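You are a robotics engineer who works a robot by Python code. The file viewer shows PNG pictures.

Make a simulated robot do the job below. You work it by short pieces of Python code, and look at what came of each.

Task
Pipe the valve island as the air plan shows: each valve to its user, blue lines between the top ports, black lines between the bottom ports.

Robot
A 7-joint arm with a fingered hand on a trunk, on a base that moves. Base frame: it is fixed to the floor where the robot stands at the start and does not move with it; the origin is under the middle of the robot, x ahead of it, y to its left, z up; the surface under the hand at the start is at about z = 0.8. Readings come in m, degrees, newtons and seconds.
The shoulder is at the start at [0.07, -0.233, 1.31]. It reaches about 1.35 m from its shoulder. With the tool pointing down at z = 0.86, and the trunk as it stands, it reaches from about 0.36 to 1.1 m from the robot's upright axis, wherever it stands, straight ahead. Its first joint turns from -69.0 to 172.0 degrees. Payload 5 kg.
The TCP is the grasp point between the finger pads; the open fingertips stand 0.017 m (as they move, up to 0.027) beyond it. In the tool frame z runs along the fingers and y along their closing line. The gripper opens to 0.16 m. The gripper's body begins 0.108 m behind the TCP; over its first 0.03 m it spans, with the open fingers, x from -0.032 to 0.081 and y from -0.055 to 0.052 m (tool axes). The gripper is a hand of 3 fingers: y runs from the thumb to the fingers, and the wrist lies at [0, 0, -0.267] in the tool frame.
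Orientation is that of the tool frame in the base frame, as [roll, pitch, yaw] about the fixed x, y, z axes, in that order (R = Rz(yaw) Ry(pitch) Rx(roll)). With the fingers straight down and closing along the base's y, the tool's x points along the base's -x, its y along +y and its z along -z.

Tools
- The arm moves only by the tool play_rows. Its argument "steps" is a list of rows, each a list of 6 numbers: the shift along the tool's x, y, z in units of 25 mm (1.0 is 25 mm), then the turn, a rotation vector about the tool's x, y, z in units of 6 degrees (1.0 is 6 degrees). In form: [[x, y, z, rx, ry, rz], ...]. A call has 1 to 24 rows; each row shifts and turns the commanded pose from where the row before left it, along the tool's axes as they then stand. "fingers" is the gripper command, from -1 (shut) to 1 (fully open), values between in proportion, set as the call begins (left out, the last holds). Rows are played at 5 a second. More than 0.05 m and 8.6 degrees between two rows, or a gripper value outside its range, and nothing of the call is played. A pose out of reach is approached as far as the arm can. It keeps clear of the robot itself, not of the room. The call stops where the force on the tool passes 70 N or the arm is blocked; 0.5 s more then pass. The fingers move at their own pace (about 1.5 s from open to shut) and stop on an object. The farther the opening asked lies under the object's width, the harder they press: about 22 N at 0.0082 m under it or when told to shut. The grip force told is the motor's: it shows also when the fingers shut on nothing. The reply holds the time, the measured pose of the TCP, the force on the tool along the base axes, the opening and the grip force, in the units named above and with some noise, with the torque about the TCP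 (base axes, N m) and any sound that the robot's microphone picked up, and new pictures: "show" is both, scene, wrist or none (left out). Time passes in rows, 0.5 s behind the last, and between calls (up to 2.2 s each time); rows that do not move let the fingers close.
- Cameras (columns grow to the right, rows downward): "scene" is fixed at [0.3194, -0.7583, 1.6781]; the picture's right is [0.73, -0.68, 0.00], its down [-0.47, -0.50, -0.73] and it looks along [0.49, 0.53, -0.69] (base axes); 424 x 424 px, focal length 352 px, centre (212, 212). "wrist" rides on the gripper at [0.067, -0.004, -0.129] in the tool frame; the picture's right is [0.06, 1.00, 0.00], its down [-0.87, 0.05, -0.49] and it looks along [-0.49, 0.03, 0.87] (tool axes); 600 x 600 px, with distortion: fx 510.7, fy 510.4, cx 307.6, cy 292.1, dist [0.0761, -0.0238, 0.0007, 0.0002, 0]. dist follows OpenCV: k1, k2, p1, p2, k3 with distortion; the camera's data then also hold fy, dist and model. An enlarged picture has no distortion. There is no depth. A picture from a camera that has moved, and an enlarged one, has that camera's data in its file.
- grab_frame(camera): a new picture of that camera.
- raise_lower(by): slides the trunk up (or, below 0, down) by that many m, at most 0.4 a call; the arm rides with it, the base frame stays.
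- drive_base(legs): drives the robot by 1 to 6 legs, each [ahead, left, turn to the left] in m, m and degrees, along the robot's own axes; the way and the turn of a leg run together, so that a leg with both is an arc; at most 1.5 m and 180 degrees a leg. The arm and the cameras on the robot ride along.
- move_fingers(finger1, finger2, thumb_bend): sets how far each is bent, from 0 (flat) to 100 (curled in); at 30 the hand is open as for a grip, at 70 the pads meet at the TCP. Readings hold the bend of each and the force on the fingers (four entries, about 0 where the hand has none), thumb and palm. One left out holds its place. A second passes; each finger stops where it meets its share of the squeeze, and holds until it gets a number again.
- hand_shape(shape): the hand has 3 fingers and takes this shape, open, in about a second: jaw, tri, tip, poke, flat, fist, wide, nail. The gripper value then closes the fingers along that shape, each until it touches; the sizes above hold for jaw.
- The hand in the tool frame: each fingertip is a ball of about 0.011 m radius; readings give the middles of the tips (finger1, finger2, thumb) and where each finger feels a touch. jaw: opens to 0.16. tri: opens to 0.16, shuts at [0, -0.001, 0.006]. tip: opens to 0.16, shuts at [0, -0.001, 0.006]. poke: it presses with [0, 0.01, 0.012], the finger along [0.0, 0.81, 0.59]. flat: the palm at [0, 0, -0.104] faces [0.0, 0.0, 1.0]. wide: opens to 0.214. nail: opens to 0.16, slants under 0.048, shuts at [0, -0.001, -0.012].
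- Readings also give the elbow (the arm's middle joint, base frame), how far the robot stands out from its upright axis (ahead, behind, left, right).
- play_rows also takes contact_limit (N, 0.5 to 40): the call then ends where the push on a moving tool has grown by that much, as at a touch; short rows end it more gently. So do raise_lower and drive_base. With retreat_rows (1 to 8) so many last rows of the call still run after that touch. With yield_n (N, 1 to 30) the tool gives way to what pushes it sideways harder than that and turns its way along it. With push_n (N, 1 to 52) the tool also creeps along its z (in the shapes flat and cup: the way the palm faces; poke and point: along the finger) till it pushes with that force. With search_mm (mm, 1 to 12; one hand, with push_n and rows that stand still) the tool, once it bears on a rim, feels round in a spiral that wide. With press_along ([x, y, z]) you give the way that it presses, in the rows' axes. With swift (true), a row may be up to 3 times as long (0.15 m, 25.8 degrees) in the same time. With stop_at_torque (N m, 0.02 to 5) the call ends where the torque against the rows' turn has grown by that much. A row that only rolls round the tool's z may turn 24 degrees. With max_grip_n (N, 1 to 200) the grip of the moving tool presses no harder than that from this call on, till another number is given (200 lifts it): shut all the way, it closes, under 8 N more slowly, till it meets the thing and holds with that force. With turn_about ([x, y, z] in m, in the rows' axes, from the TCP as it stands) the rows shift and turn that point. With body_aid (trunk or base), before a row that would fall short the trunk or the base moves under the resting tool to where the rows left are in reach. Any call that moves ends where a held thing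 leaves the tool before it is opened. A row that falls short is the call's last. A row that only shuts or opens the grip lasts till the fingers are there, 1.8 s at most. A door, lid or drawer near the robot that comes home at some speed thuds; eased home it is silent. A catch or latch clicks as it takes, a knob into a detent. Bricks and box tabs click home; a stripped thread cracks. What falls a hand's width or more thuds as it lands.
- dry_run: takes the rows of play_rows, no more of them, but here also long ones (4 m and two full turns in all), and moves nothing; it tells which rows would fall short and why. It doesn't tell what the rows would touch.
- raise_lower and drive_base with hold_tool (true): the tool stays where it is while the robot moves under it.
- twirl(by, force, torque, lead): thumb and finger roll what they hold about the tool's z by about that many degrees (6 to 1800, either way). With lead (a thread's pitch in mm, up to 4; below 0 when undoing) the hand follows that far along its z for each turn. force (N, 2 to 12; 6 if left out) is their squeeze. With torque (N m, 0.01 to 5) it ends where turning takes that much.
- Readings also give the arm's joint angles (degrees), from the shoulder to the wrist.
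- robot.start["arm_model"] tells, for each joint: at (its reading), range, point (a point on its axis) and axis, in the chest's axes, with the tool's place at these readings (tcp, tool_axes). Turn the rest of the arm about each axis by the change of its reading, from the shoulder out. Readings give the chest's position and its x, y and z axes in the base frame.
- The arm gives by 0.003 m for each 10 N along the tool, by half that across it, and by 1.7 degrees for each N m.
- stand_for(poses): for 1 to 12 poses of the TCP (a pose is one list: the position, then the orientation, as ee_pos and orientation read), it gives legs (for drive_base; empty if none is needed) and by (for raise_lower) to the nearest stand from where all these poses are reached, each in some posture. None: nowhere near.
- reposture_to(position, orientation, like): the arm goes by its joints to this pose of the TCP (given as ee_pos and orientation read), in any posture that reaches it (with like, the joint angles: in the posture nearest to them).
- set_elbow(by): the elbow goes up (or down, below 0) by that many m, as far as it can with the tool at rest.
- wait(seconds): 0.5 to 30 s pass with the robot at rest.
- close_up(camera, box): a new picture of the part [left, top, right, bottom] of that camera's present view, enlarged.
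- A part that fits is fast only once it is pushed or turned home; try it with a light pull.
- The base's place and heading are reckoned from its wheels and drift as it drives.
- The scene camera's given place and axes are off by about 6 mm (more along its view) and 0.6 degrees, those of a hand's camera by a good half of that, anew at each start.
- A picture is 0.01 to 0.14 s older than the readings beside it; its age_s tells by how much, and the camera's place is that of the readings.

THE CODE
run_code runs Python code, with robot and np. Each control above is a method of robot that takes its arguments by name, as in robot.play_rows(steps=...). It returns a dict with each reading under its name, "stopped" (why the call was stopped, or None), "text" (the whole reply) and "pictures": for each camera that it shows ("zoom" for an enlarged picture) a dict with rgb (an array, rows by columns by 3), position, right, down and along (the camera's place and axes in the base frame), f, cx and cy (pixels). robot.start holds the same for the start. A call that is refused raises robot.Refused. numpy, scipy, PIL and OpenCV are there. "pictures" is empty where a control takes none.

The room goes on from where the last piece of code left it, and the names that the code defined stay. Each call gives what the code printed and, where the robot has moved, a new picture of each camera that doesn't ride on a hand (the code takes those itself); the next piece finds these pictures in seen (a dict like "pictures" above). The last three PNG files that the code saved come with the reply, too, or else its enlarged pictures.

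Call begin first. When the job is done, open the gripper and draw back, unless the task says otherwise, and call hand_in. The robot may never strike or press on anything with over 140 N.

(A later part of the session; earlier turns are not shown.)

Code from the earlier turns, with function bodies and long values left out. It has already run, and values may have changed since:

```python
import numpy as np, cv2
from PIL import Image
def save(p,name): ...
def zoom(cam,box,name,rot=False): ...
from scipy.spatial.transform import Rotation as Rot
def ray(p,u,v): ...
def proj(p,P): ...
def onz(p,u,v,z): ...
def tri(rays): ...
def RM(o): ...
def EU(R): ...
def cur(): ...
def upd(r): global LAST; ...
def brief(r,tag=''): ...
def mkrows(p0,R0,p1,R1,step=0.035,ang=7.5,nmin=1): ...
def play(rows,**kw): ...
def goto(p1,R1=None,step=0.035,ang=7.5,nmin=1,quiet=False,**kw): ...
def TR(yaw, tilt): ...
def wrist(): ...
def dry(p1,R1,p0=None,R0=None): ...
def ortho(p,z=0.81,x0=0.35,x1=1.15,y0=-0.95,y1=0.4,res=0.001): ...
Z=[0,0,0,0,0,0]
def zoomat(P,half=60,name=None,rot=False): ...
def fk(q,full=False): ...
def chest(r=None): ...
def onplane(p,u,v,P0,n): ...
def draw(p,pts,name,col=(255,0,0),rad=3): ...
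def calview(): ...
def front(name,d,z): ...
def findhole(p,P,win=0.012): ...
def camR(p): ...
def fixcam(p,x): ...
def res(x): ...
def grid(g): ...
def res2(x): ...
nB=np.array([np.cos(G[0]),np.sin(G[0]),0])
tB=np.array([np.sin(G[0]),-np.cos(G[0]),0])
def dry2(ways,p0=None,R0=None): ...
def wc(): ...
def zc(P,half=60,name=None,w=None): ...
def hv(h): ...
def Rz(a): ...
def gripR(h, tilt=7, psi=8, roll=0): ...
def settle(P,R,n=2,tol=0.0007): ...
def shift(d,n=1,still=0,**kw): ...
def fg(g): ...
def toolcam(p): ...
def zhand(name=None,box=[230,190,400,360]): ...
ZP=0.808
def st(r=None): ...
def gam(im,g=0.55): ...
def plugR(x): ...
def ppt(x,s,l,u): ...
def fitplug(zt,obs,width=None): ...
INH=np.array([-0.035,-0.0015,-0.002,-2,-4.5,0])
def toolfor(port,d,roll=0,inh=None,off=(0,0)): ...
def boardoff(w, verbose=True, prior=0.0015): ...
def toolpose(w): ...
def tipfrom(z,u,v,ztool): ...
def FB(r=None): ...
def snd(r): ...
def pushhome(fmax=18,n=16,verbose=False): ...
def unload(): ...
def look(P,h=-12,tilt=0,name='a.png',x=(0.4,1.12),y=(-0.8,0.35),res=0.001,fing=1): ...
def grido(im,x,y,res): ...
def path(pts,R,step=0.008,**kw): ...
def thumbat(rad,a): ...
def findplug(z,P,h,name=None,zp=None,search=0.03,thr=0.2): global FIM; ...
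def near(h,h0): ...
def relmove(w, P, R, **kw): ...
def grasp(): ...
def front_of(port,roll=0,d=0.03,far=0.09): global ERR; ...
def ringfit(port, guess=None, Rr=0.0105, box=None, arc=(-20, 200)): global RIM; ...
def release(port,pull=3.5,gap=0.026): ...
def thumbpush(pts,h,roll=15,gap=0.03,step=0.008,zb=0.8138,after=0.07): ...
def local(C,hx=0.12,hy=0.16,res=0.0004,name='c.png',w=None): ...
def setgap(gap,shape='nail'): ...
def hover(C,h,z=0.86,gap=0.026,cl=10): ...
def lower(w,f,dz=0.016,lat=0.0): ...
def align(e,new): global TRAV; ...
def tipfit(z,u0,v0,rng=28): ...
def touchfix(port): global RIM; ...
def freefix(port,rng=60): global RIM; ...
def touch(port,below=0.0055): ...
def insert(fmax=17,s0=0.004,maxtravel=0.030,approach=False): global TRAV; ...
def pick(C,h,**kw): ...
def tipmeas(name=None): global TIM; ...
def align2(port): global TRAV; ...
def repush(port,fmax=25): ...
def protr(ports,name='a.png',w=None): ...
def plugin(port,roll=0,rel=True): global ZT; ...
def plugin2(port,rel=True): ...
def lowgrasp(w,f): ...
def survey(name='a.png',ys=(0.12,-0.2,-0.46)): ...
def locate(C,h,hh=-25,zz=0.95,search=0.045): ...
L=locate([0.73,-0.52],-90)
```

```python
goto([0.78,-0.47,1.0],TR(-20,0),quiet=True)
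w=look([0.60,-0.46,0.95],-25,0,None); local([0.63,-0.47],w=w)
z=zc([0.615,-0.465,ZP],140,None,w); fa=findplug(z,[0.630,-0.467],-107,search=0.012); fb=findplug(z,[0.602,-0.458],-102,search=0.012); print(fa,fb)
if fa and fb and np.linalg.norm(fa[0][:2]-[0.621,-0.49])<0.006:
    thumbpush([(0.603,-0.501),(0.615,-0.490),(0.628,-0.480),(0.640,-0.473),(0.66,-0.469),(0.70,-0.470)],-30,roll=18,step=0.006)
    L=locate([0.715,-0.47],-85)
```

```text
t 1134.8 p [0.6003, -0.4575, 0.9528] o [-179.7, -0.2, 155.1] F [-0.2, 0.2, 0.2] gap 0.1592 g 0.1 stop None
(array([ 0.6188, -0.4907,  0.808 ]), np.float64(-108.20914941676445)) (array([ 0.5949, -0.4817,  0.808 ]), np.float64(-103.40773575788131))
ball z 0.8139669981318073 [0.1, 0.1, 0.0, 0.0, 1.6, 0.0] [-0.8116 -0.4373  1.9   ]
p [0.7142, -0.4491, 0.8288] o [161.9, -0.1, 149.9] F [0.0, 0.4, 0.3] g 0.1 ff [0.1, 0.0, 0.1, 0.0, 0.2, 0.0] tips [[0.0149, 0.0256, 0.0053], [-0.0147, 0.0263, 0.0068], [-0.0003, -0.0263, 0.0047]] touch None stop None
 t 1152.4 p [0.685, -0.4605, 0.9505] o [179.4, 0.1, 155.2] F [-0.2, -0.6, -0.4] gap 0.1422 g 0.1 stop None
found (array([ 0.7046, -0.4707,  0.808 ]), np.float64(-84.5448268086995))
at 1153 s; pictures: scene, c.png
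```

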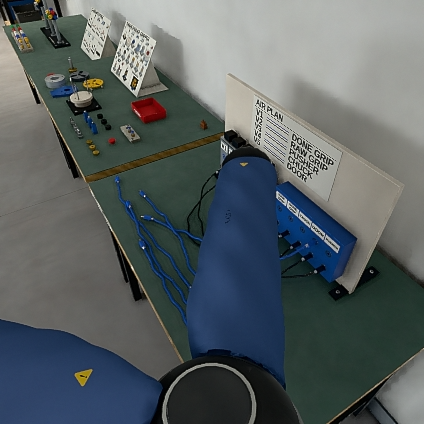

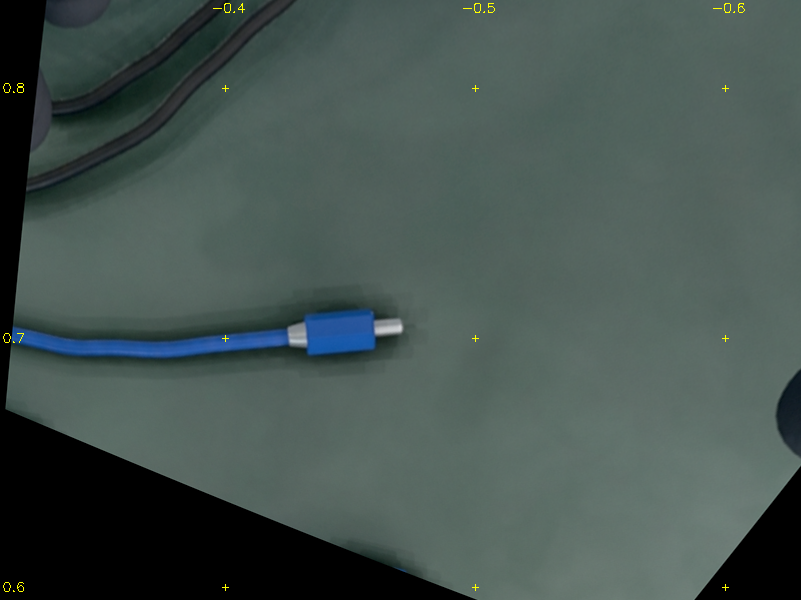

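```python
if pick(L[0][:2],L[1]):
    r=shift([0,0,0.09],5)
    goto([0.78,-0.41,0.95],gripR(-45,5,3),step=0.02,ang=6,quiet=True); st()
    plugin('U3t',-12)
```

```text
plug (array([ 0.7058, -0.4702,  0.808 ]), np.float64(-84.09085000587106)) [104.8, 55.0, -122.9, 107.6, -71.5, -1.8, 131.9]
fine [-0.1947 -0.2349  0.    ] 1.1216201914843111
p [0.7037, -0.4337, 0.7999] o [-179.9, 4.8, 98.7] F [-0.09, 0.33, 2.88] g 0.0 ff [3.3, 0.0, 0.0, 0.0, 0.0, 0.0] tips [[0.0151, 0.0234, -0.011], [-0.0154, 0.0244, -0.013], [0.0006, -0.0249, -0.0126]] touch [[0.0218, 0.0161, -0.001], None, None] stop None
p [0.7022, -0.4341, 0.7995] o [-179.7, 4.8, 98.6] F [0.13, 0.59, 3.42] g 5.0 ff [3.1, 2.3, 0.0, 0.0, 6.5, 0.0] tips [[0.0147, 0.0075, -0.012], [-0.0145, 0.0154, -0.0122], [0.0006, -0.0181, -0.0123]] touch [[0.0177, 0.0071, -0.002], [-0.0145, 0.0077, -0.0071], [-0.0005, -0.0095, -0.0079]] stop None
p [0.7019, -0.4335, 0.8352] o [-179.8, 4.9, 98.6] F [0.06, 0.07, 0.0] g 22.2 ff [0.0, 11.4, 0.0, 0.0, 21.2, 0.0] tips [[0.0147, 0.0052, -0.0108], [-0.0153, 0.0132, -0.011], [-0.0007, -0.0155, -0.013]] touch [None, [-0.0186, 0.0061, -0.004], [-0.0036, -0.0067, -0.0048]] stop None
held True
p [0.7785, -0.4093, 0.9506] o [-179.8, 5.0, 137.5] F [-0.1, 1.1, 0.9] g 21.4 ff [0.0, 11.7, 0.0, 0.0, 22.1, 0.1] tips [[0.0147, 0.0052, -0.0108], [-0.0153, 0.0132, -0.011], [-0.0007, -0.0155, -0.013]] touch [None, [-0.0181, 0.006, -0.0027], [-0.0046, -0.0071, -0.0056]] stop None
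tip [-0.0382  0.0002  0.001 ] 2.46
tip [-0.0382  0.0001  0.001 ] 2.99
p [0.91, -0.4168, 0.9309] o [-167.8, 4.7, 171.1] F [0.0, 0.49, -0.4] g 21.8 ff [0.1, 11.9, 0.0, 0.0, 22.1, 0.1] tips [[0.0147, 0.0052, -0.0108], [-0.0153, 0.0132, -0.011], [-0.0007, -0.0155, -0.013]] touch [None, [-0.0182, 0.0057, -0.0042], [-0.004, -0.0072, -0.0057]] stop None
holes ['U2t', 'U3t'] off mm (in,right,up) [-0.5762  1.7268 -0.0899] res 0.11320138332803253
in,right,up [29.9544 -0.4614 -0.9802]
[108.9, 33.9, -128.9, 79.5, -72.0, 8.7, 52.3]
touch at 0.0 [0.2, -0.2, -0.3, -0.4, 0.3, 4.2] [-4.8052  0.023  -0.67  ] 22.2
ring off [ 0.1345 -0.0932 -1.7363] q 0.024 tipfit 2.79 -2 0 tip now [-0.039 -0.     0.002] right,up 0.85 6.73
free: q 0.022 tipfit 3.47 -4 1 tip [-0.039  -0.0003  0.0018] in,right,up [ 2.17 -0.37  0.58]
free: q 0.029 tipfit 3.63 0 0 tip [-0.039  -0.0003  0.0018] in,right,up [ 1.96 -0.26 -0.68]
free: q 0.023 tipfit 3.6 1 0 tip [-0.039  -0.0002  0.0018] in,right,up [ 2.01 -0.3  -0.67]
free: q 0.02 tipfit 3.61 -1 0 tip [-0.039  -0.0003  0.0018] in,right,up [1.11 0.28 0.18]
0.3/0.2(-0,-0) 1.8/0.5(0,-0) 3.0/1.4(1,-0) 4.1/3.5(-0,-0) 5.6/3.3(0,-1) 6.7/4.8(-0,-1) 7.8/6.7(-0,-0) 8.6/9.5(-1,-0) 9.5/12.1(-1,-1) 11.6/9.7(-1,-1) 13.2/9.2(-0,-1)* 13.4/14.7(-1,-2) 13.6/20.1(-1,-1) ['heard: snap']
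p [0.9502, -0.4241, 0.9301] o [-167.7, 4.8, 171.2] F [-19.48, 4.97, -0.53] g 22.2 ff [0.1, 12.9, 0.0, 0.0, 24.2, 0.0] tips [[0.0147, 0.0052, -0.0108], [-0.0153, 0.0132, -0.011], [-0.0007, -0.0155, -0.013]] touch [None, [-0.0161, 0.0054, -0.0037], [-0.0032, -0.0068, -0.0053]] stop None
ok True
pull [-6.1, 0.0, 3.7] []
unloaded [-1.6146 -0.3648 -0.2   ]
open [-0.3985  0.097  -0.01  ] [0.0, 0.0, 0.1, 0.0, 0.1, 0.0]
at 1212 s; pictures: scene, c.png, a.png, b.png
```

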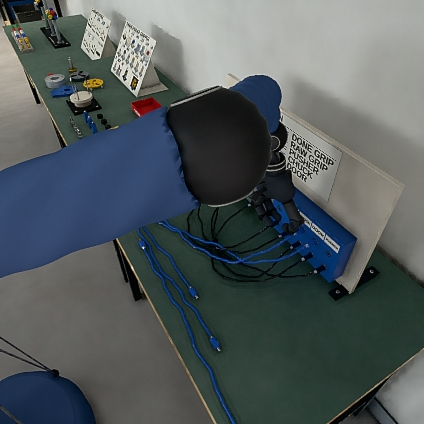

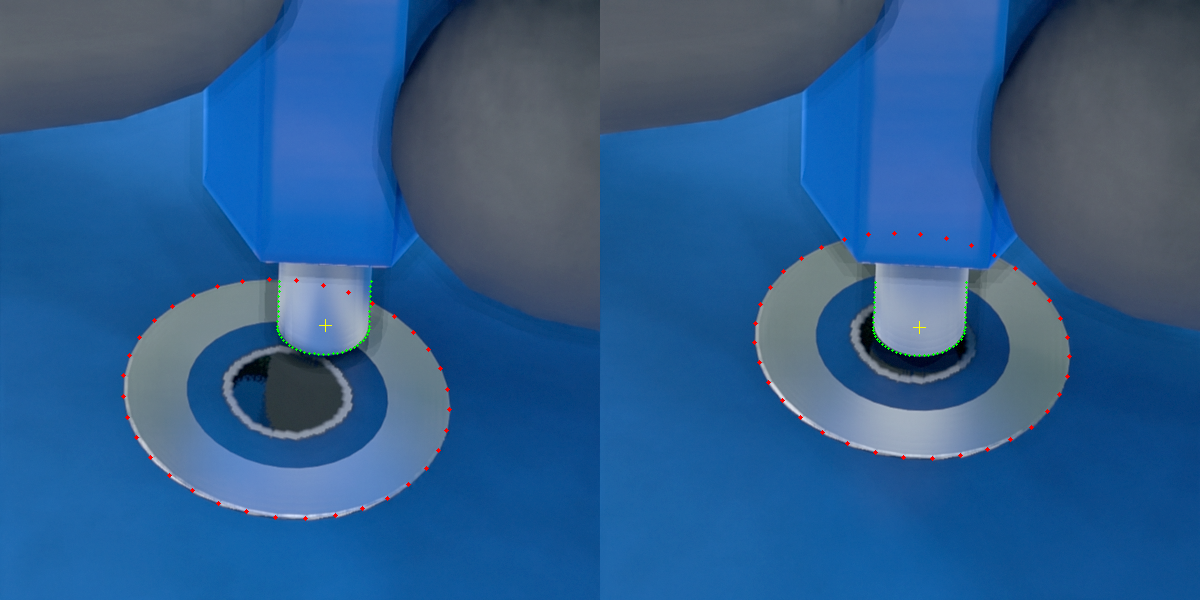

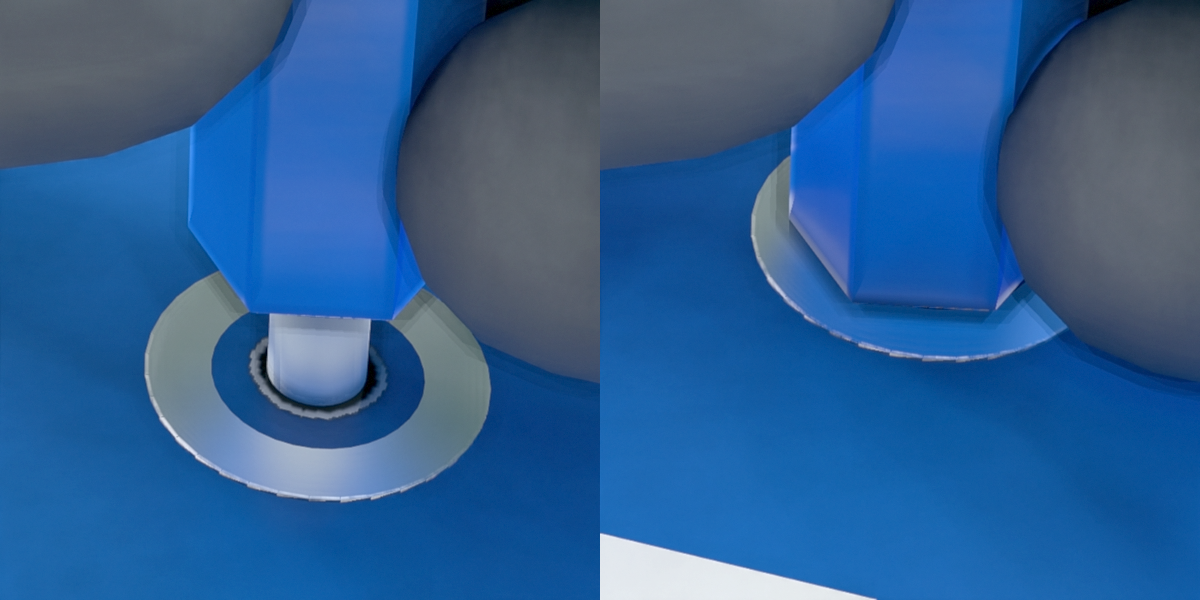

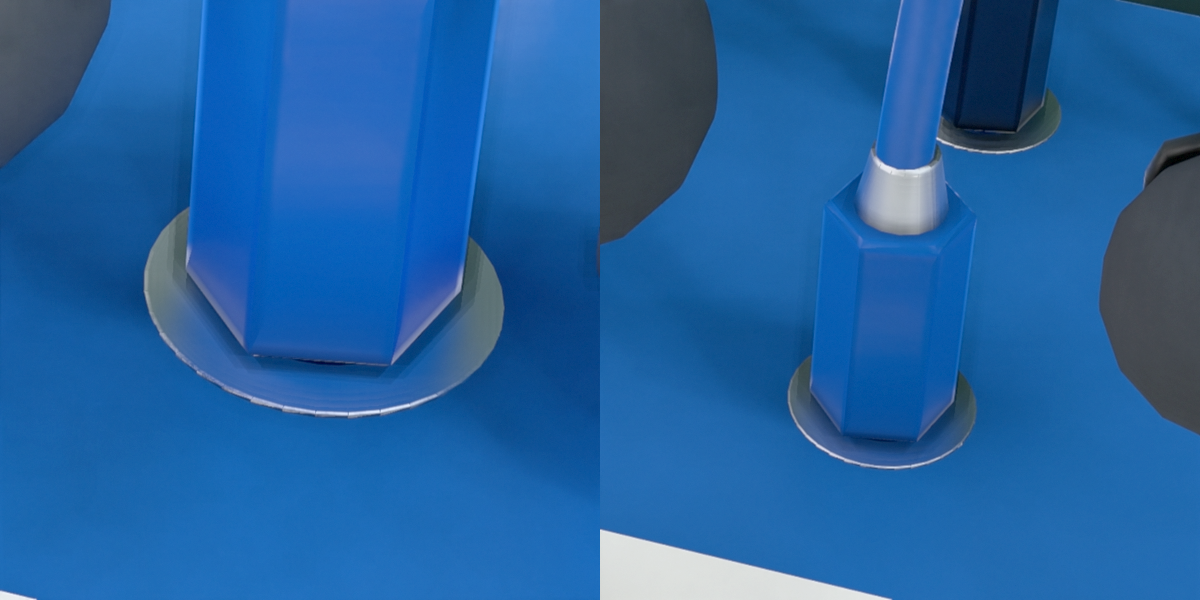

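```python
goto([0.82,-0.35,1.05],TR(-12,0),quiet=True)
w=look([0.70,-0.2,1.18],-12,-8,None); Image.fromarray(gam(w['rgb'][::-1,::-1],0.8)).save('a.png')
w=look([0.70,0.03,1.08],-12,-10,None); local([0.78,0.03],0.18,0.28,0.0005,w=w)
```

```text
t 1215.1 p [0.7011, -0.2003, 1.1806] o [-179.7, -8.4, 167.8] F [-0.4, 0.2, -0.1] gap 0.1599 g 0.0 stop None
 t 1217.9 p [0.6995, 0.0304, 1.0817] o [179.9, -9.8, 168.4] F [0.0, -0.2, 0.6] gap 0.1599 g 0.0 stop None
at 1219 s; pictures: scene, a.png, c.png
```

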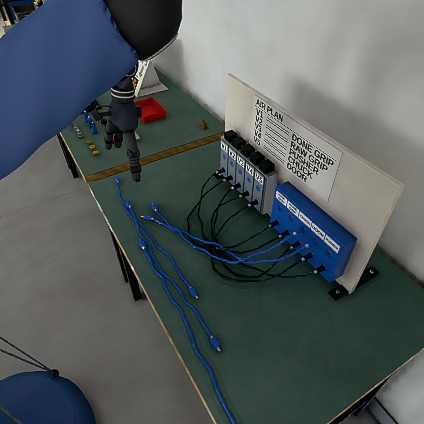

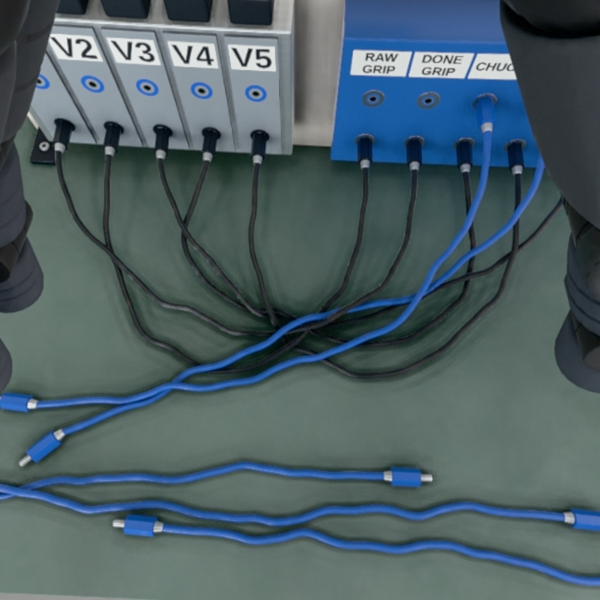

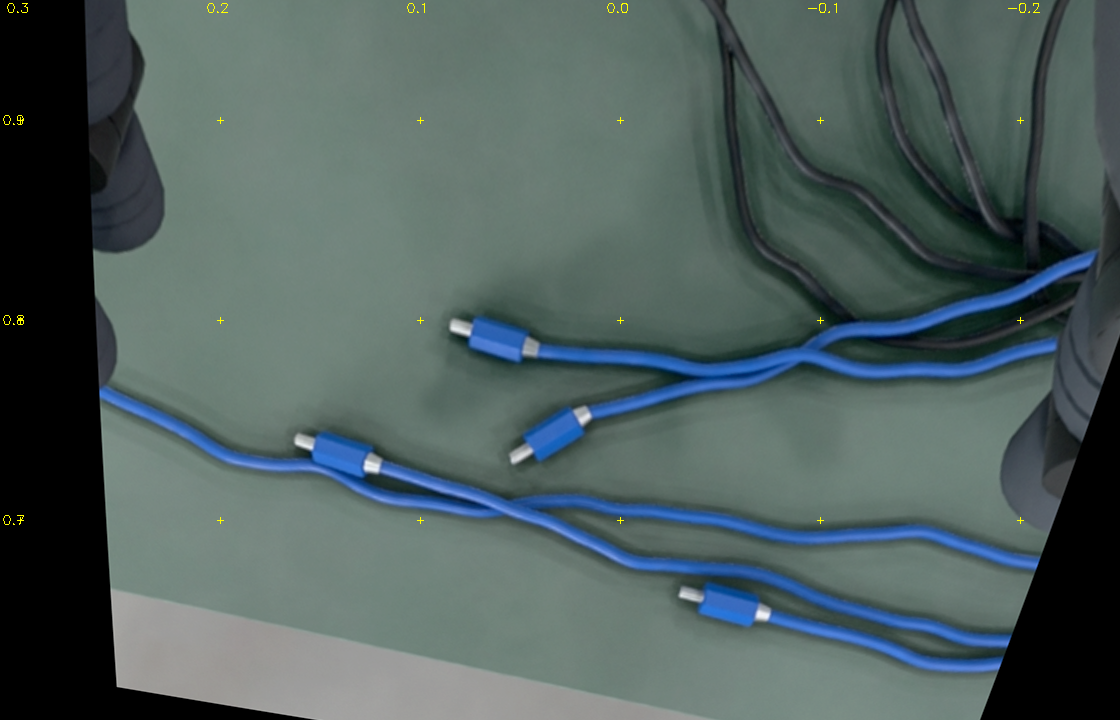

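```python
thumbpush([(0.765,0.066),(0.79,0.061),(0.822,0.056)],-12,roll=18)
L=locate([0.84,0.05],65,hh=10)
```

```text
ball z 0.8143857105811868 [0.0, 0.1, 0.0, 0.0, 0.8, 0.1] [ 0.0977 -0.0213  1.1   ]
p [0.8277, 0.0809, 0.8271] o [161.7, 0.3, 167.8] F [0.2, 0.1, 0.6] g 0.1 ff [0.1, 0.0, 0.0, 0.0, 0.0, 0.0] tips [[0.0152, 0.0254, 0.0065], [-0.0147, 0.0252, 0.0061], [0.0, -0.0266, 0.0042]] touch None stop None
 t 1235.0 p [0.8106, 0.0601, 0.9508] o [179.9, 0.0, -169.8] F [-0.2, 0.2, 0.2] gap 0.1593 g 0.0 stop None
found (array([0.85  , 0.0729, 0.808 ]), np.float64(59.66672771083536))
at 1236 s; pictures: scene, c.png
```

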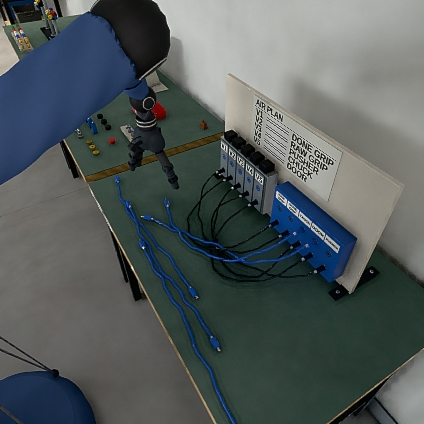

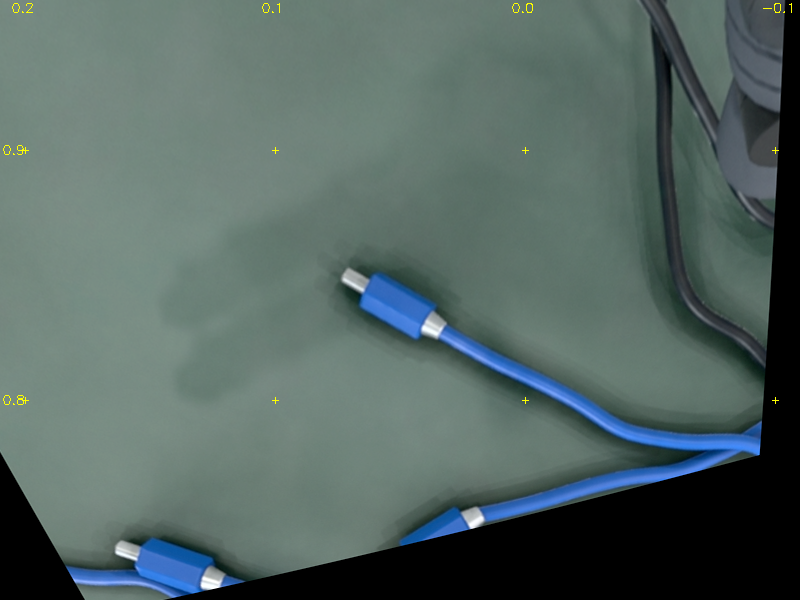

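```python
if pick(L[0][:2],L[1]):
    r=shift([0,0,0.09],5)
    goto([0.88,-0.05,0.95],gripR(25,5,3),step=0.02,ang=6,quiet=True); st()
    plugin('V4t',0)
```

```text
plug (array([0.8504, 0.0727, 0.808 ]), np.float64(59.197950600359775)) [104.9, 10.6, -125.8, 88.3, -52.5, 13.6, 16.2]
fine [-1.0417 -0.9957  0.    ] -1.099544714806001
p [0.832, 0.0398, 0.8002] o [-179.5, 4.8, -117.8] F [-0.42, 0.74, 2.18] g 0.1 ff [2.4, 0.1, 0.0, 0.1, 0.0, 0.0] tips [[0.0153, 0.0239, -0.0119], [-0.0149, 0.0236, -0.0126], [-0.0002, -0.0251, -0.0134]] touch [[0.0212, 0.0161, -0.0026], None, None] stop None
p [0.8326, 0.0395, 0.7999] o [-179.4, 4.9, -117.8] F [-0.32, -0.16, 3.7] g 4.2 ff [1.0, 3.5, 0.0, 0.0, 6.5, 0.1] tips [[0.0154, 0.007, -0.0124], [-0.0147, 0.0145, -0.0114], [0.0, -0.0183, -0.0132]] touch [[0.0157, 0.0072, -0.0005], [-0.0159, 0.0077, -0.0062], [0.0003, -0.0097, -0.0078]] stop None
p [0.8332, 0.0386, 0.836] o [-179.4, 4.9, -117.8] F [-0.36, -0.58, 0.3] g 22.0 ff [0.0, 12.5, 0.0, 0.0, 23.5, 0.0] tips [[0.0148, 0.0056, -0.0112], [-0.0152, 0.0133, -0.0115], [0.0003, -0.0148, -0.0129]] touch [None, [-0.0182, 0.0071, -0.0047], [-0.003, -0.0069, -0.0063]] stop None
held True
p [0.8815, -0.0494, 0.9509] o [-179.8, 4.8, -152.1] F [0.0, -0.1, 0.9] g 22.3 ff [0.1, 13.1, 0.0, 0.1, 24.2, 0.0] tips [[0.0148, 0.0066, -0.0104], [-0.0152, 0.0133, -0.0115], [0.0003, -0.0148, -0.0129]] touch [None, [-0.0171, 0.0062, -0.0051], [-0.0034, -0.0067, -0.0058]] stop None
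tip [-0.0389 -0.0013  0.001 ] 1.66
tip [-0.0387 -0.0014  0.001 ] 2.8
p [0.9663, -0.1483, 0.9323] o [-179.9, 5.6, 169.6] F [-0.02, 0.43, -0.4] g 22.1 ff [0.0, 13.3, 0.1, 0.0, 24.1, 0.1] tips [[0.0148, 0.0066, -0.0104], [-0.0152, 0.0133, -0.0115], [0.0003, -0.0148, -0.0129]] touch [None, [-0.0167, 0.0062, -0.0056], [-0.0032, -0.0069, -0.006]] stop None
holes ['V3t', 'V4t', 'V5t'] off mm (in,right,up) [-1.2242 -0.1767 -0.2161] res 0.2202318665778762
in,right,up [29.3104  2.1898 -2.4529]
[104.1, 19.3, -120.5, 72.3, -66.6, 14.9, 64.3]
touch at 0.001 [-0.1, -0.1, -0.1, -0.2, -0.1, 0.5, 4.0] [-4.3006 -0.5269 -0.32  ] 21.9
ring off [ 0.3981 -0.3258 -0.9401] q 0.006 tipfit 2.6 1 -5 tip now [-0.0393 -0.0013  0.0022] right,up 0.07 6.63
free: q 0.021 tipfit 2.78 -2 0 tip [-0.0393 -0.0015  0.0022] in,right,up [ 2.03 -0.69  0.59]
free: q 0.021 tipfit 2.72 0 -1 tip [-0.0393 -0.0015  0.0024] in,right,up [ 2.31 -0.31  0.43]
-0.8/0.1(-0,-0) 0.6/0.3(-0,-0) 1.9/1.1(1,-1) 3.0/2.8(1,-0) 4.2/4.0(1,-1) 5.7/4.3(1,-1) 6.6/6.7(1,-2) 7.7/8.2(0,-1) 8.8/9.9(0,-0) 9.8/12.3(1,-1) 12.1/8.9(-1,0)* 13.1/10.8(1,-0) 13.6/15.1(1,-1) 13.9/19.9(0,-1) 14.9/22.1(1,-2) ['heard: snap']
p [1.0091, -0.1599, 0.93] o [-179.8, 5.5, 169.7] F [-21.7, 4.12, -1.92] g 22.7 ff [0.0, 13.0, 0.0, 0.1, 25.5, 0.0] tips [[0.0149, 0.0069, -0.0103], [-0.0152, 0.0133, -0.0115], [0.0003, -0.0148, -0.0129]] touch [None, [-0.0192, 0.0048, -0.0037], [-0.0034, -0.0079, -0.0061]] stop None
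ok True
pull [-9.4, -4.5, -2.3, -0.5, 4.1] []
unloaded [-1.4348 -0.056   0.8   ]
open [-0.5812 -0.0372  0.13  ] [0.0, 0.0, 0.1, 0.0, 0.0, 0.0]
at 1300 s; pictures: scene, c.png, a.png, b.png
```

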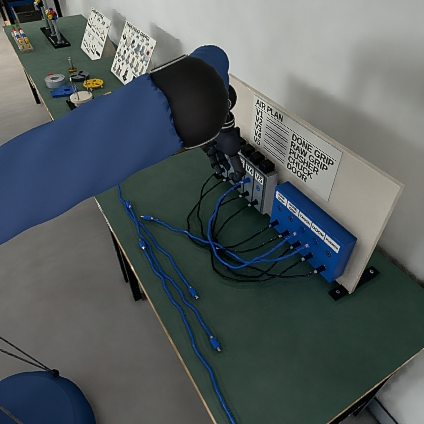

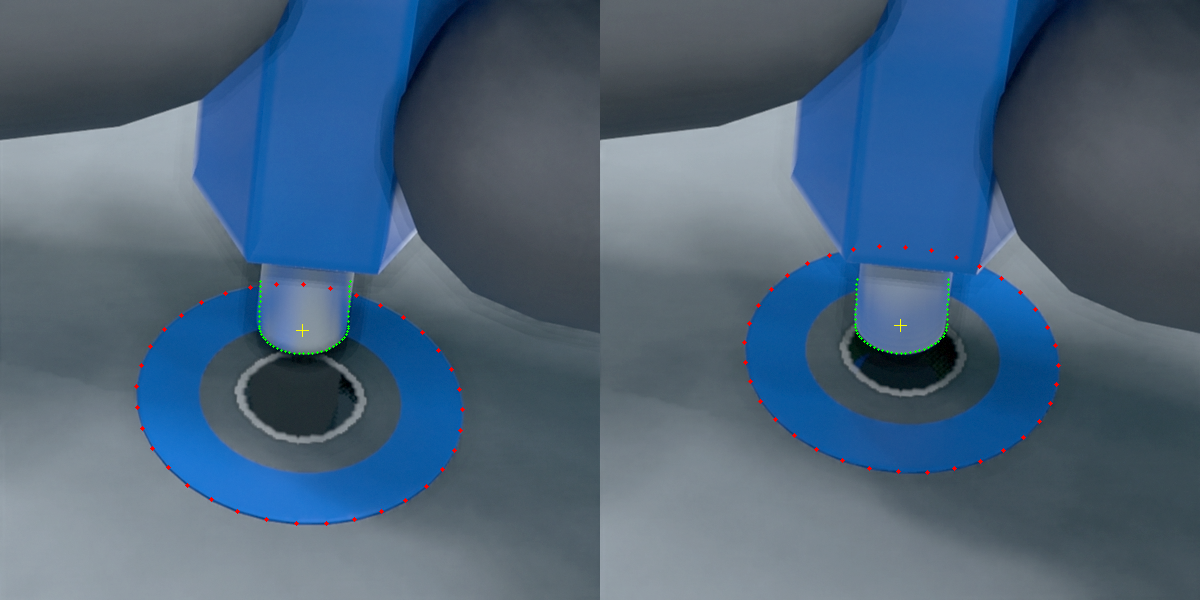

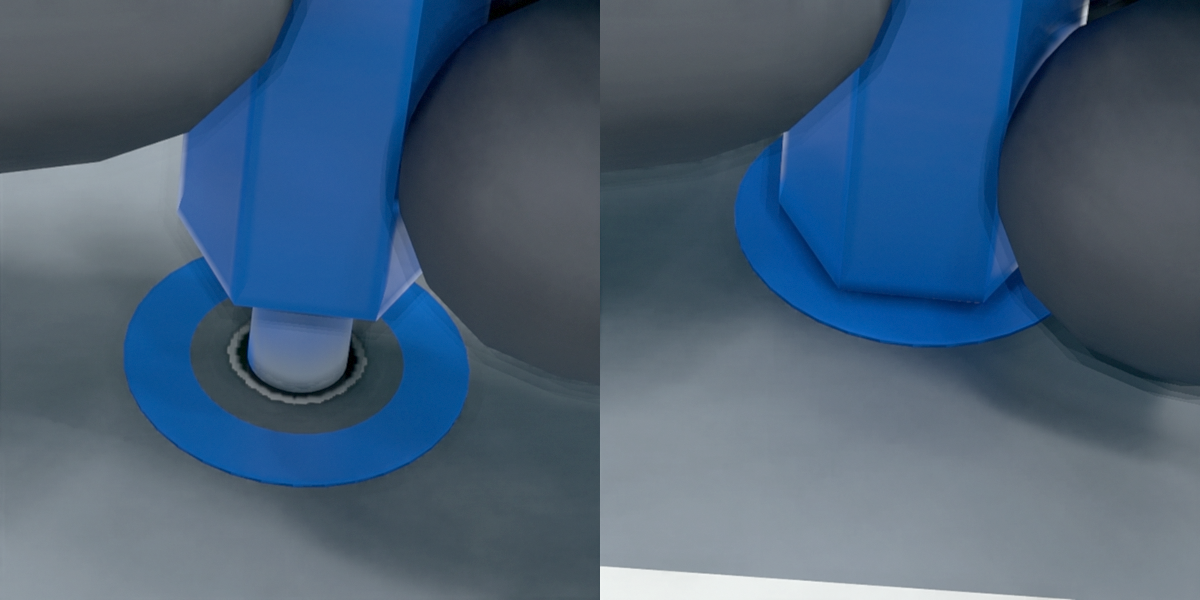

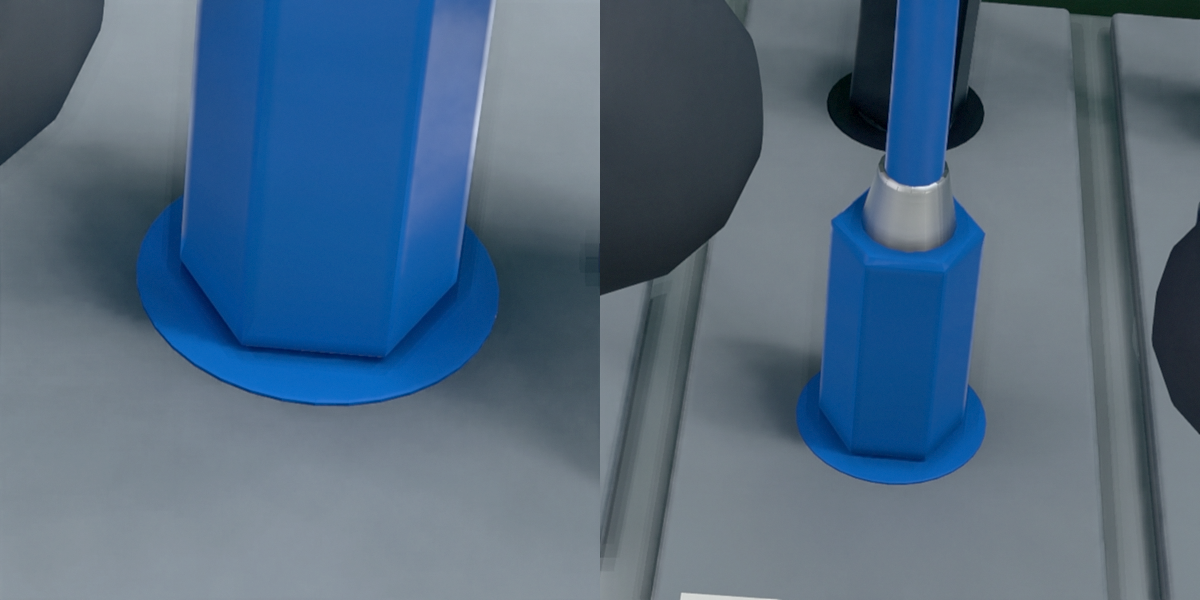

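```python
goto([0.85,-0.08,1.03],TR(-12,0),quiet=True)
L=locate([0.742,0.033],120,hh=-5,zz=0.97)
if L and np.linalg.norm(L[0][:2]-[0.742,0.033])<0.006:
    thumbpush([(0.727,0.017),(0.733,0.032),(0.75,0.041),(0.775,0.043),(0.805,0.041)],-12,roll=18,step=0.006)
    L=locate([0.82,0.04],80,hh=10)
```

```text
t 1302.4 p [0.7115, 0.0456, 0.9692] o [180.0, -0.1, 175.2] F [-0.5, 0.2, -1.5] gap 0.1587 g 0.1 stop None
found (array([0.7298, 0.0566, 0.808 ]), np.float64(123.45893393748209))
ball z 0.8143459783708471 [0.0, 0.0, 0.1, 0.0, 0.9, 0.0] [ 0.0977 -0.0213  1.2   ]
p [0.809, 0.0646, 0.8279] o [162.0, -0.2, 168.3] F [0.4, -0.5, -0.8] g 0.0 ff [0.1, 0.1, 0.0, 0.0, 0.1, 0.0] tips [[0.0147, 0.0266, 0.0054], [-0.0151, 0.0247, 0.0061], [0.0003, -0.027, 0.0051]] touch None stop None
 t 1319.3 p [0.7886, 0.0483, 0.9501] o [179.9, 0.0, -170.1] F [-0.3, -0.5, 0.0] gap 0.1585 g 0.1 stop None
found (array([0.8278, 0.0726, 0.808 ]), np.float64(80.6440071779364))
at 1320 s; pictures: scene, c.png
```

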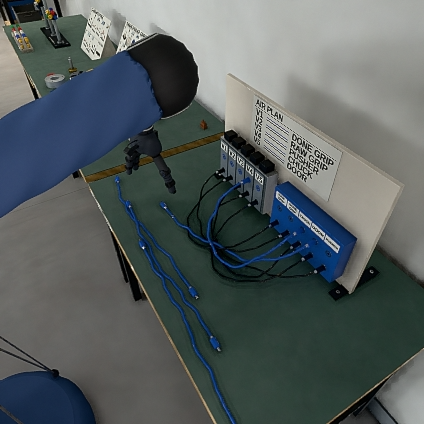

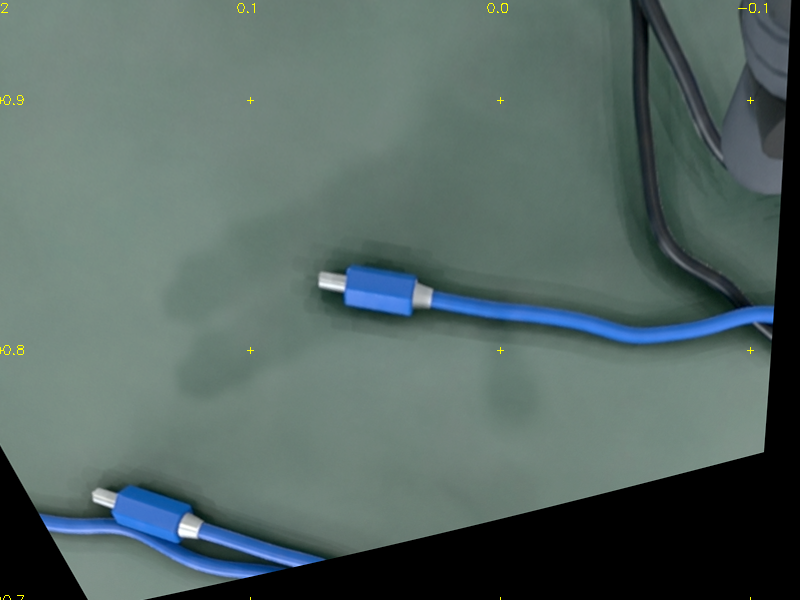

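```python
if pick(L[0][:2],L[1]):
    r=shift([0,0,0.09],5)
    goto([0.86,-0.06,0.96],gripR(35,5,3),step=0.02,ang=6,quiet=True); st()
    goto([0.88,-0.19,0.96],gripR(-5,5,3),step=0.02,ang=6,quiet=True); st()
    plugin('V5t',14)
```

```text
plug (array([0.8263, 0.073 , 0.808 ]), np.float64(79.8919227470762)) [104.7, 11.1, -126.8, 89.0, -51.0, 14.7, -4.7]
fine [ 0.5275 -0.4935  0.    ] -1.269710809665014
p [0.8209, 0.0363, 0.8004] o [179.8, 4.7, -97.3] F [-1.09, 0.14, 3.49] g 0.0 ff [3.6, 0.0, 0.0, 0.1, 0.0, 0.1] tips [[0.0151, 0.023, -0.0115], [-0.0155, 0.0232, -0.0123], [0.0, -0.026, -0.0129]] touch [[0.02, 0.0173, -0.0007], None, None] stop None
p [0.8199, 0.0356, 0.7998] o [179.9, 4.9, -97.3] F [-0.11, -0.28, 3.15] g 4.6 ff [1.1, 2.9, 0.0, 0.0, 6.8, 0.0] tips [[0.0156, 0.0069, -0.0118], [-0.0143, 0.0147, -0.0111], [0.0003, -0.0176, -0.0131]] touch [[0.0158, 0.0066, -0.0016], [-0.0156, 0.0067, -0.0073], [-0.0017, -0.0093, -0.0087]] stop None
p [0.8188, 0.0353, 0.8344] o [179.9, 4.8, -97.4] F [-0.21, -0.5, 0.3] g 5.4 ff [0.0, 2.5, 0.0, 0.1, 4.4, 0.0] tips [[0.0154, 0.0071, -0.0107], [-0.0141, 0.0156, -0.0114], [0.0003, -0.0176, -0.0131]] touch [None, [-0.0168, 0.0079, -0.0059], [-0.0007, -0.0093, -0.0082]] stop None
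held True
p [0.8602, -0.0587, 0.9631] o [-179.6, 5.0, -141.9] F [0.3, 0.8, 1.3] g 4.8 ff [0.0, 2.4, 0.0, 0.0, 4.7, 0.1] tips [[0.0143, 0.0085, -0.0108], [-0.0141, 0.0156, -0.0114], [0.0003, -0.0176, -0.0131]] touch [None, [-0.0169, 0.0067, -0.0053], [-0.001, -0.009, -0.0085]] stop None
p [0.8795, -0.1904, 0.9571] o [-179.8, 5.1, 177.9] F [-0.3, -0.1, 0.3] g 4.5 ff [0.0, 2.4, 0.1, 0.0, 4.9, 0.0] tips [[0.0147, 0.0071, -0.0112], [-0.0141, 0.0156, -0.0114], [0.0003, -0.0176, -0.0131]] touch [None, [-0.0169, 0.0072, -0.0061], [-0.0007, -0.009, -0.0083]] stop None
tip [-0.0362 -0.0037  0.001 ] 1.22
tip [-0.0342  0.0003  0.001 ] 1.0
p [0.9574, -0.2012, 0.9303] o [166.4, 5.8, 168.6] F [0.2, 0.41, 0.05] g 5.0 ff [0.0, 2.3, 0.0, 0.0, 4.9, 0.1] tips [[0.0147, 0.0071, -0.0112], [-0.0141, 0.0156, -0.0114], [0.0003, -0.0176, -0.0131]] touch [None, [-0.0175, 0.0066, -0.0062], [-0.0013, -0.0088, -0.008]] stop None
holes ['V5t'] off mm (in,right,up) [-0.0095 -0.6227  0.1847] res 0.0023178688543339376
in,right,up [28.605  -0.4329  0.1402]
[99.7, 33.3, -111.3, 79.0, -60.9, 12.8, 59.4]
touch at 0.001 [0.5, 0.6, 0.6, 0.2, 0.5, 1.2, 2.2, 'g10'] [-1.7145 -0.5886  0.01  ] 9.9
ring off [ 0.7752  0.8672 -1.4324] q 0.01 tipfit 1.21 -28 2 tip now [-0.0398 -0.0033  0.0029] right,up -1.5 6.08
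free: q 0.012 tipfit 1.88 -1 29 tip [-0.04   -0.0033  0.0001] in,right,up [ 1.77 -0.54 -2.33]
free: q 0.022 tipfit 2.08 1 23 tip [-0.0402 -0.0032 -0.0019] in,right,up [ 2.15 -0.51 -2.68]
free: q 0.022 tipfit 2.11 -16 28 tip [-0.0404 -0.0041 -0.0045] in,right,up [ 1.95 -0.46 -2.56]
odd tip
at 1363 s; pictures: scene, c.png, a.png, b.png
```

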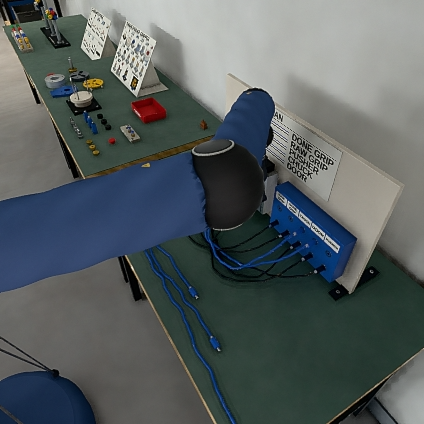

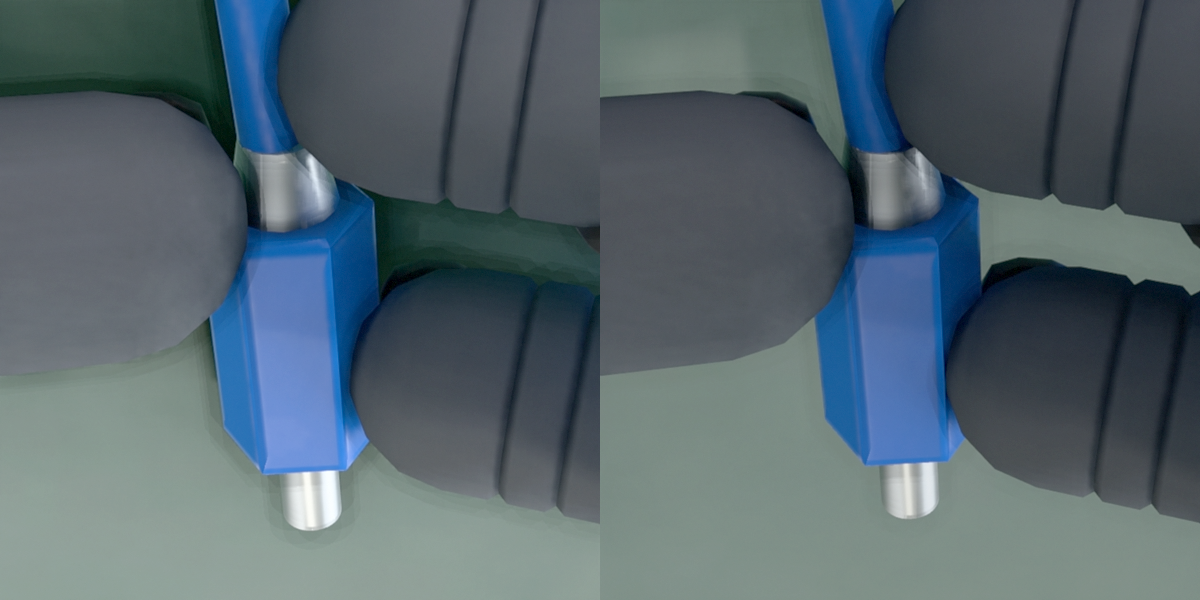

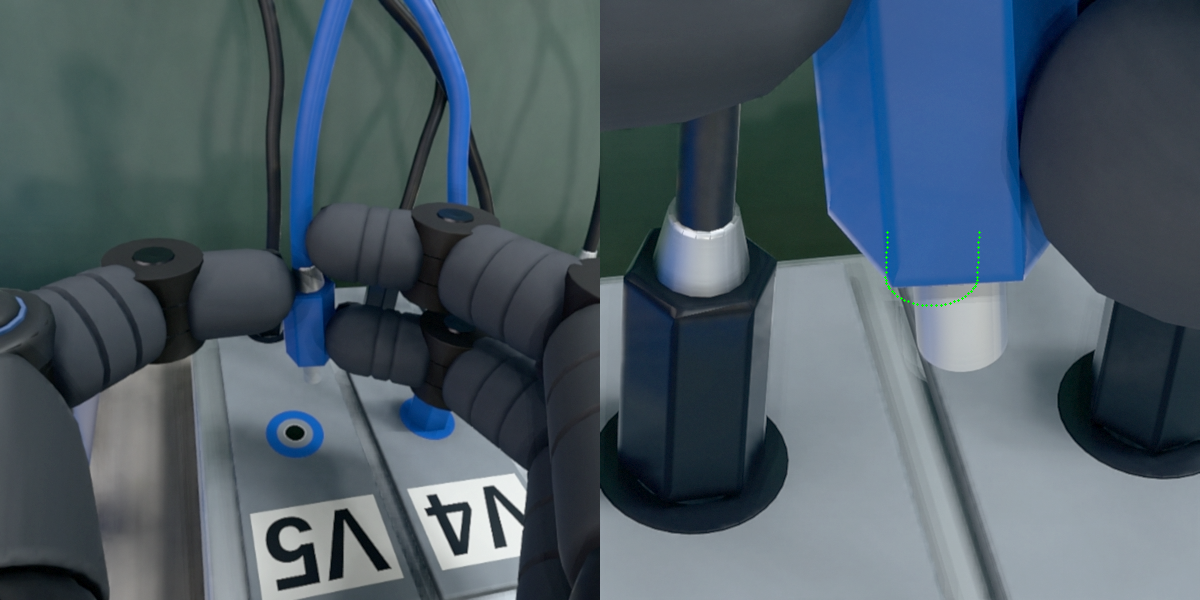

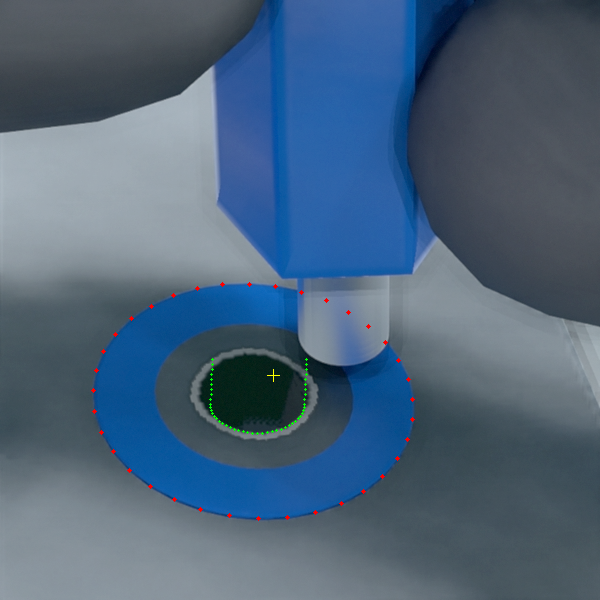

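```python
z=robot.close_up(camera='wrist',box=[240,310,360,430])['pictures']['zoom']
INH[:3]=tipfrom(z,344,338,0.001); print(INH[:3]); st()
r=shift(-nB*0.012,2,1)
p,R=cur(); T=p+R@INH[:3]; R2=Rot.from_rotvec(-R[:,2]*np.radians(-5)).as_matrix()@R
play(mkrows(p,R,T-R2@INH[:3],R2,nmin=3)+[Z]*2)
z,H,q=ringfit('V5t',box=[225,320,375,470]); pt,Rt=toolpose(z); ERR=H-(pt+Rt@INH[:3]); print('in,right,up',np.array([ERR@nB,ERR@tB,ERR[2]])*1000,q); Image.fromarray(RIM).save('a.png'); st()
```

```text
[-0.0392  0.0014  0.001 ]
p [0.9833, -0.2031, 0.9269] o [166.3, 5.8, 168.6] F [-0.18, -0.01, -0.13] g 4.5 ff [0.0, 3.2, 0.0, 0.0, 6.6, 0.0] tips [[0.0153, 0.0079, -0.0095], [-0.0145, 0.0145, -0.0106], [0.0009, -0.0166, -0.0128]] touch [None, [-0.017, 0.006, -0.0053], [-0.001, -0.008, -0.008]] stop None
in,right,up [14.9885  6.2608  1.9466] 0.03616358880212042
p [0.9732, -0.1962, 0.9279] o [165.8, 4.9, 163.5] F [-0.24, 0.06, 0.2] g 5.2 ff [0.0, 3.1, 0.0, 0.0, 6.5, 0.0] tips [[0.0153, 0.0079, -0.0095], [-0.0145, 0.0145, -0.0106], [0.0009, -0.0166, -0.0128]] touch [None, [-0.017, 0.0063, -0.0053], [-0.0013, -0.0086, -0.0081]] stop None
at 1365 s; pictures: scene, a.png
```

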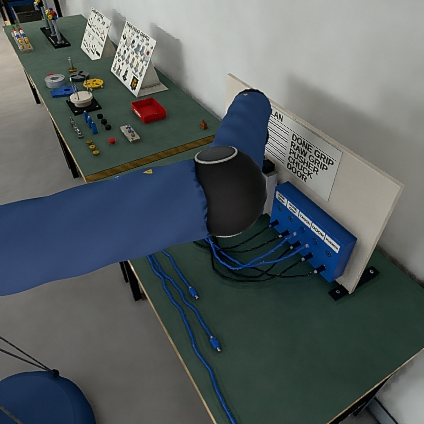

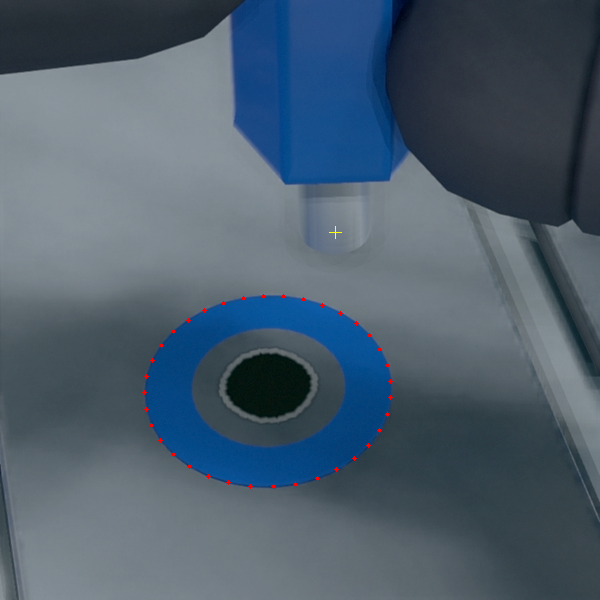

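```python
p,R=cur(); T=p+R@INH[:3]; R2=Rot.from_rotvec(-R[:,2]*np.radians(4)).as_matrix()@R
play(mkrows(p,R,T-R2@INH[:3],R2,nmin=3)+[Z]*2); st()
z,H,q=ringfit('V5t',box=[225,320,375,470]); pt,Rt=toolpose(z); ERR=H-(pt+Rt@INH[:3]); print('in,right,up',np.array([ERR@nB,ERR@tB,ERR[2]])*1000,q)
t=touch('V5t',below=0.0065)
```

```text
p [0.9727, -0.2002, 0.9259] o [166.3, 5.7, 167.2] F [-0.08, 0.27, -0.35] g 4.8 ff [0.0, 3.1, 0.0, 0.0, 6.7, 0.0] tips [[0.0153, 0.0079, -0.0095], [-0.0145, 0.0145, -0.0106], [0.0009, -0.0166, -0.0128]] touch [None, [-0.0168, 0.0062, -0.0059], [-0.0012, -0.0084, -0.0079]] stop None
in,right,up [14.9116  5.9191  2.0559] 0.01823304815451194
touch at -0.001 [0.3, -0.2, 0.4, 0.1, 3.1, 'g5'] [-3.3223  0.2527  0.09  ] 5.0
ring off [ 0.336   1.5613 -0.9422] q 0.018 tipfit 2.61 -10 3 tip now [-0.0401  0.0008  0.0018] right,up -0.46 7.57
at 1373 s; pictures: scene, b.png
```

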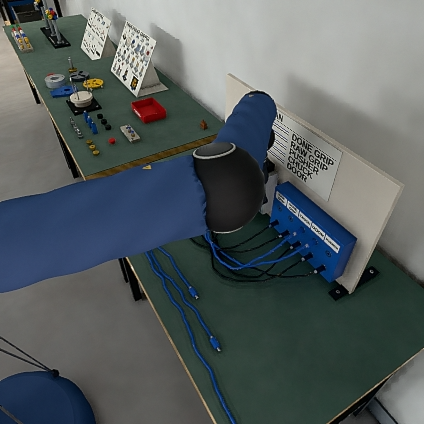

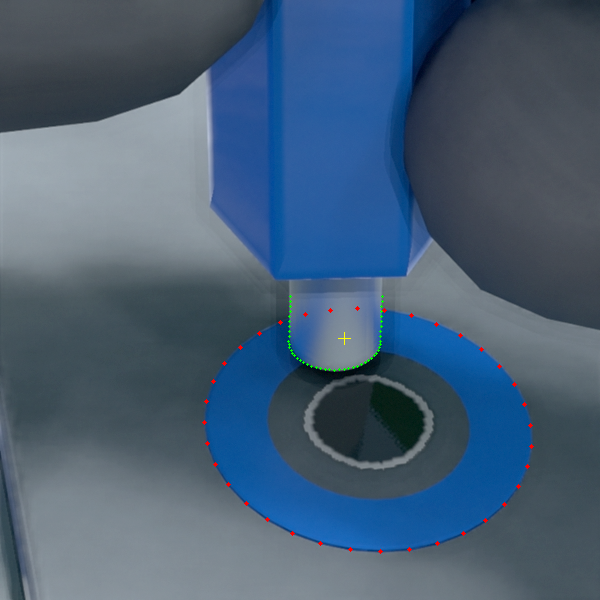

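```python
align(*t); play([Z]*2)
if align2('V5t'):
    Image.fromarray(RIM).save('c.png')
    ok=insert(fmax=20); print(ok)
    if ok: release('V5t',pull=2.5)
```

```text
free: q 0.019 tipfit 2.67 1 -5 tip [-0.0401  0.0009  0.0023] in,right,up [ 2.08 -0.1   0.49]
-0.7/0.6(-0,0) 0.9/-0.1(-1,-1) 2.0/1.8(-1,-1) 3.3/2.8(-1,-0) 4.7/3.0(-1,-0) 5.9/4.5(-1,-1) 7.0/6.2(-1,-0) 7.8/9.0(-1,-0) 8.6/11.8(-1,-1) 10.7/9.4(-1,0) 12.2/9.5(-2,-0)* 12.6/14.1(-1,-0) 13.6/16.1(-1,-0) 14.0/20.6(-0,0) ['heard: snap']
p [0.9965, -0.2108, 0.9297] o [166.3, 5.6, 167.2] F [-20.01, 4.85, 0.38] g 22.2 ff [0.0, 12.5, 0.1, 0.0, 24.8, 0.0] tips [[0.0152, 0.0063, -0.0111], [-0.0155, 0.0134, -0.0105], [-0.001, -0.0152, -0.0124]] touch [None, [-0.0183, 0.006, -0.004], [-0.0033, -0.0058, -0.005]] stop None
True
pull [-7.6, -3.6, 1.1, 2.3, 4.8] []
unloaded [ 1.6975 -0.5232 -0.82  ]
open [ 0.5196 -0.0108 -0.09  ] [0.1, 0.1, 0.0, 0.0, 0.0, 0.0]
at 1397 s; pictures: scene, c.png, a.png, b.png
```

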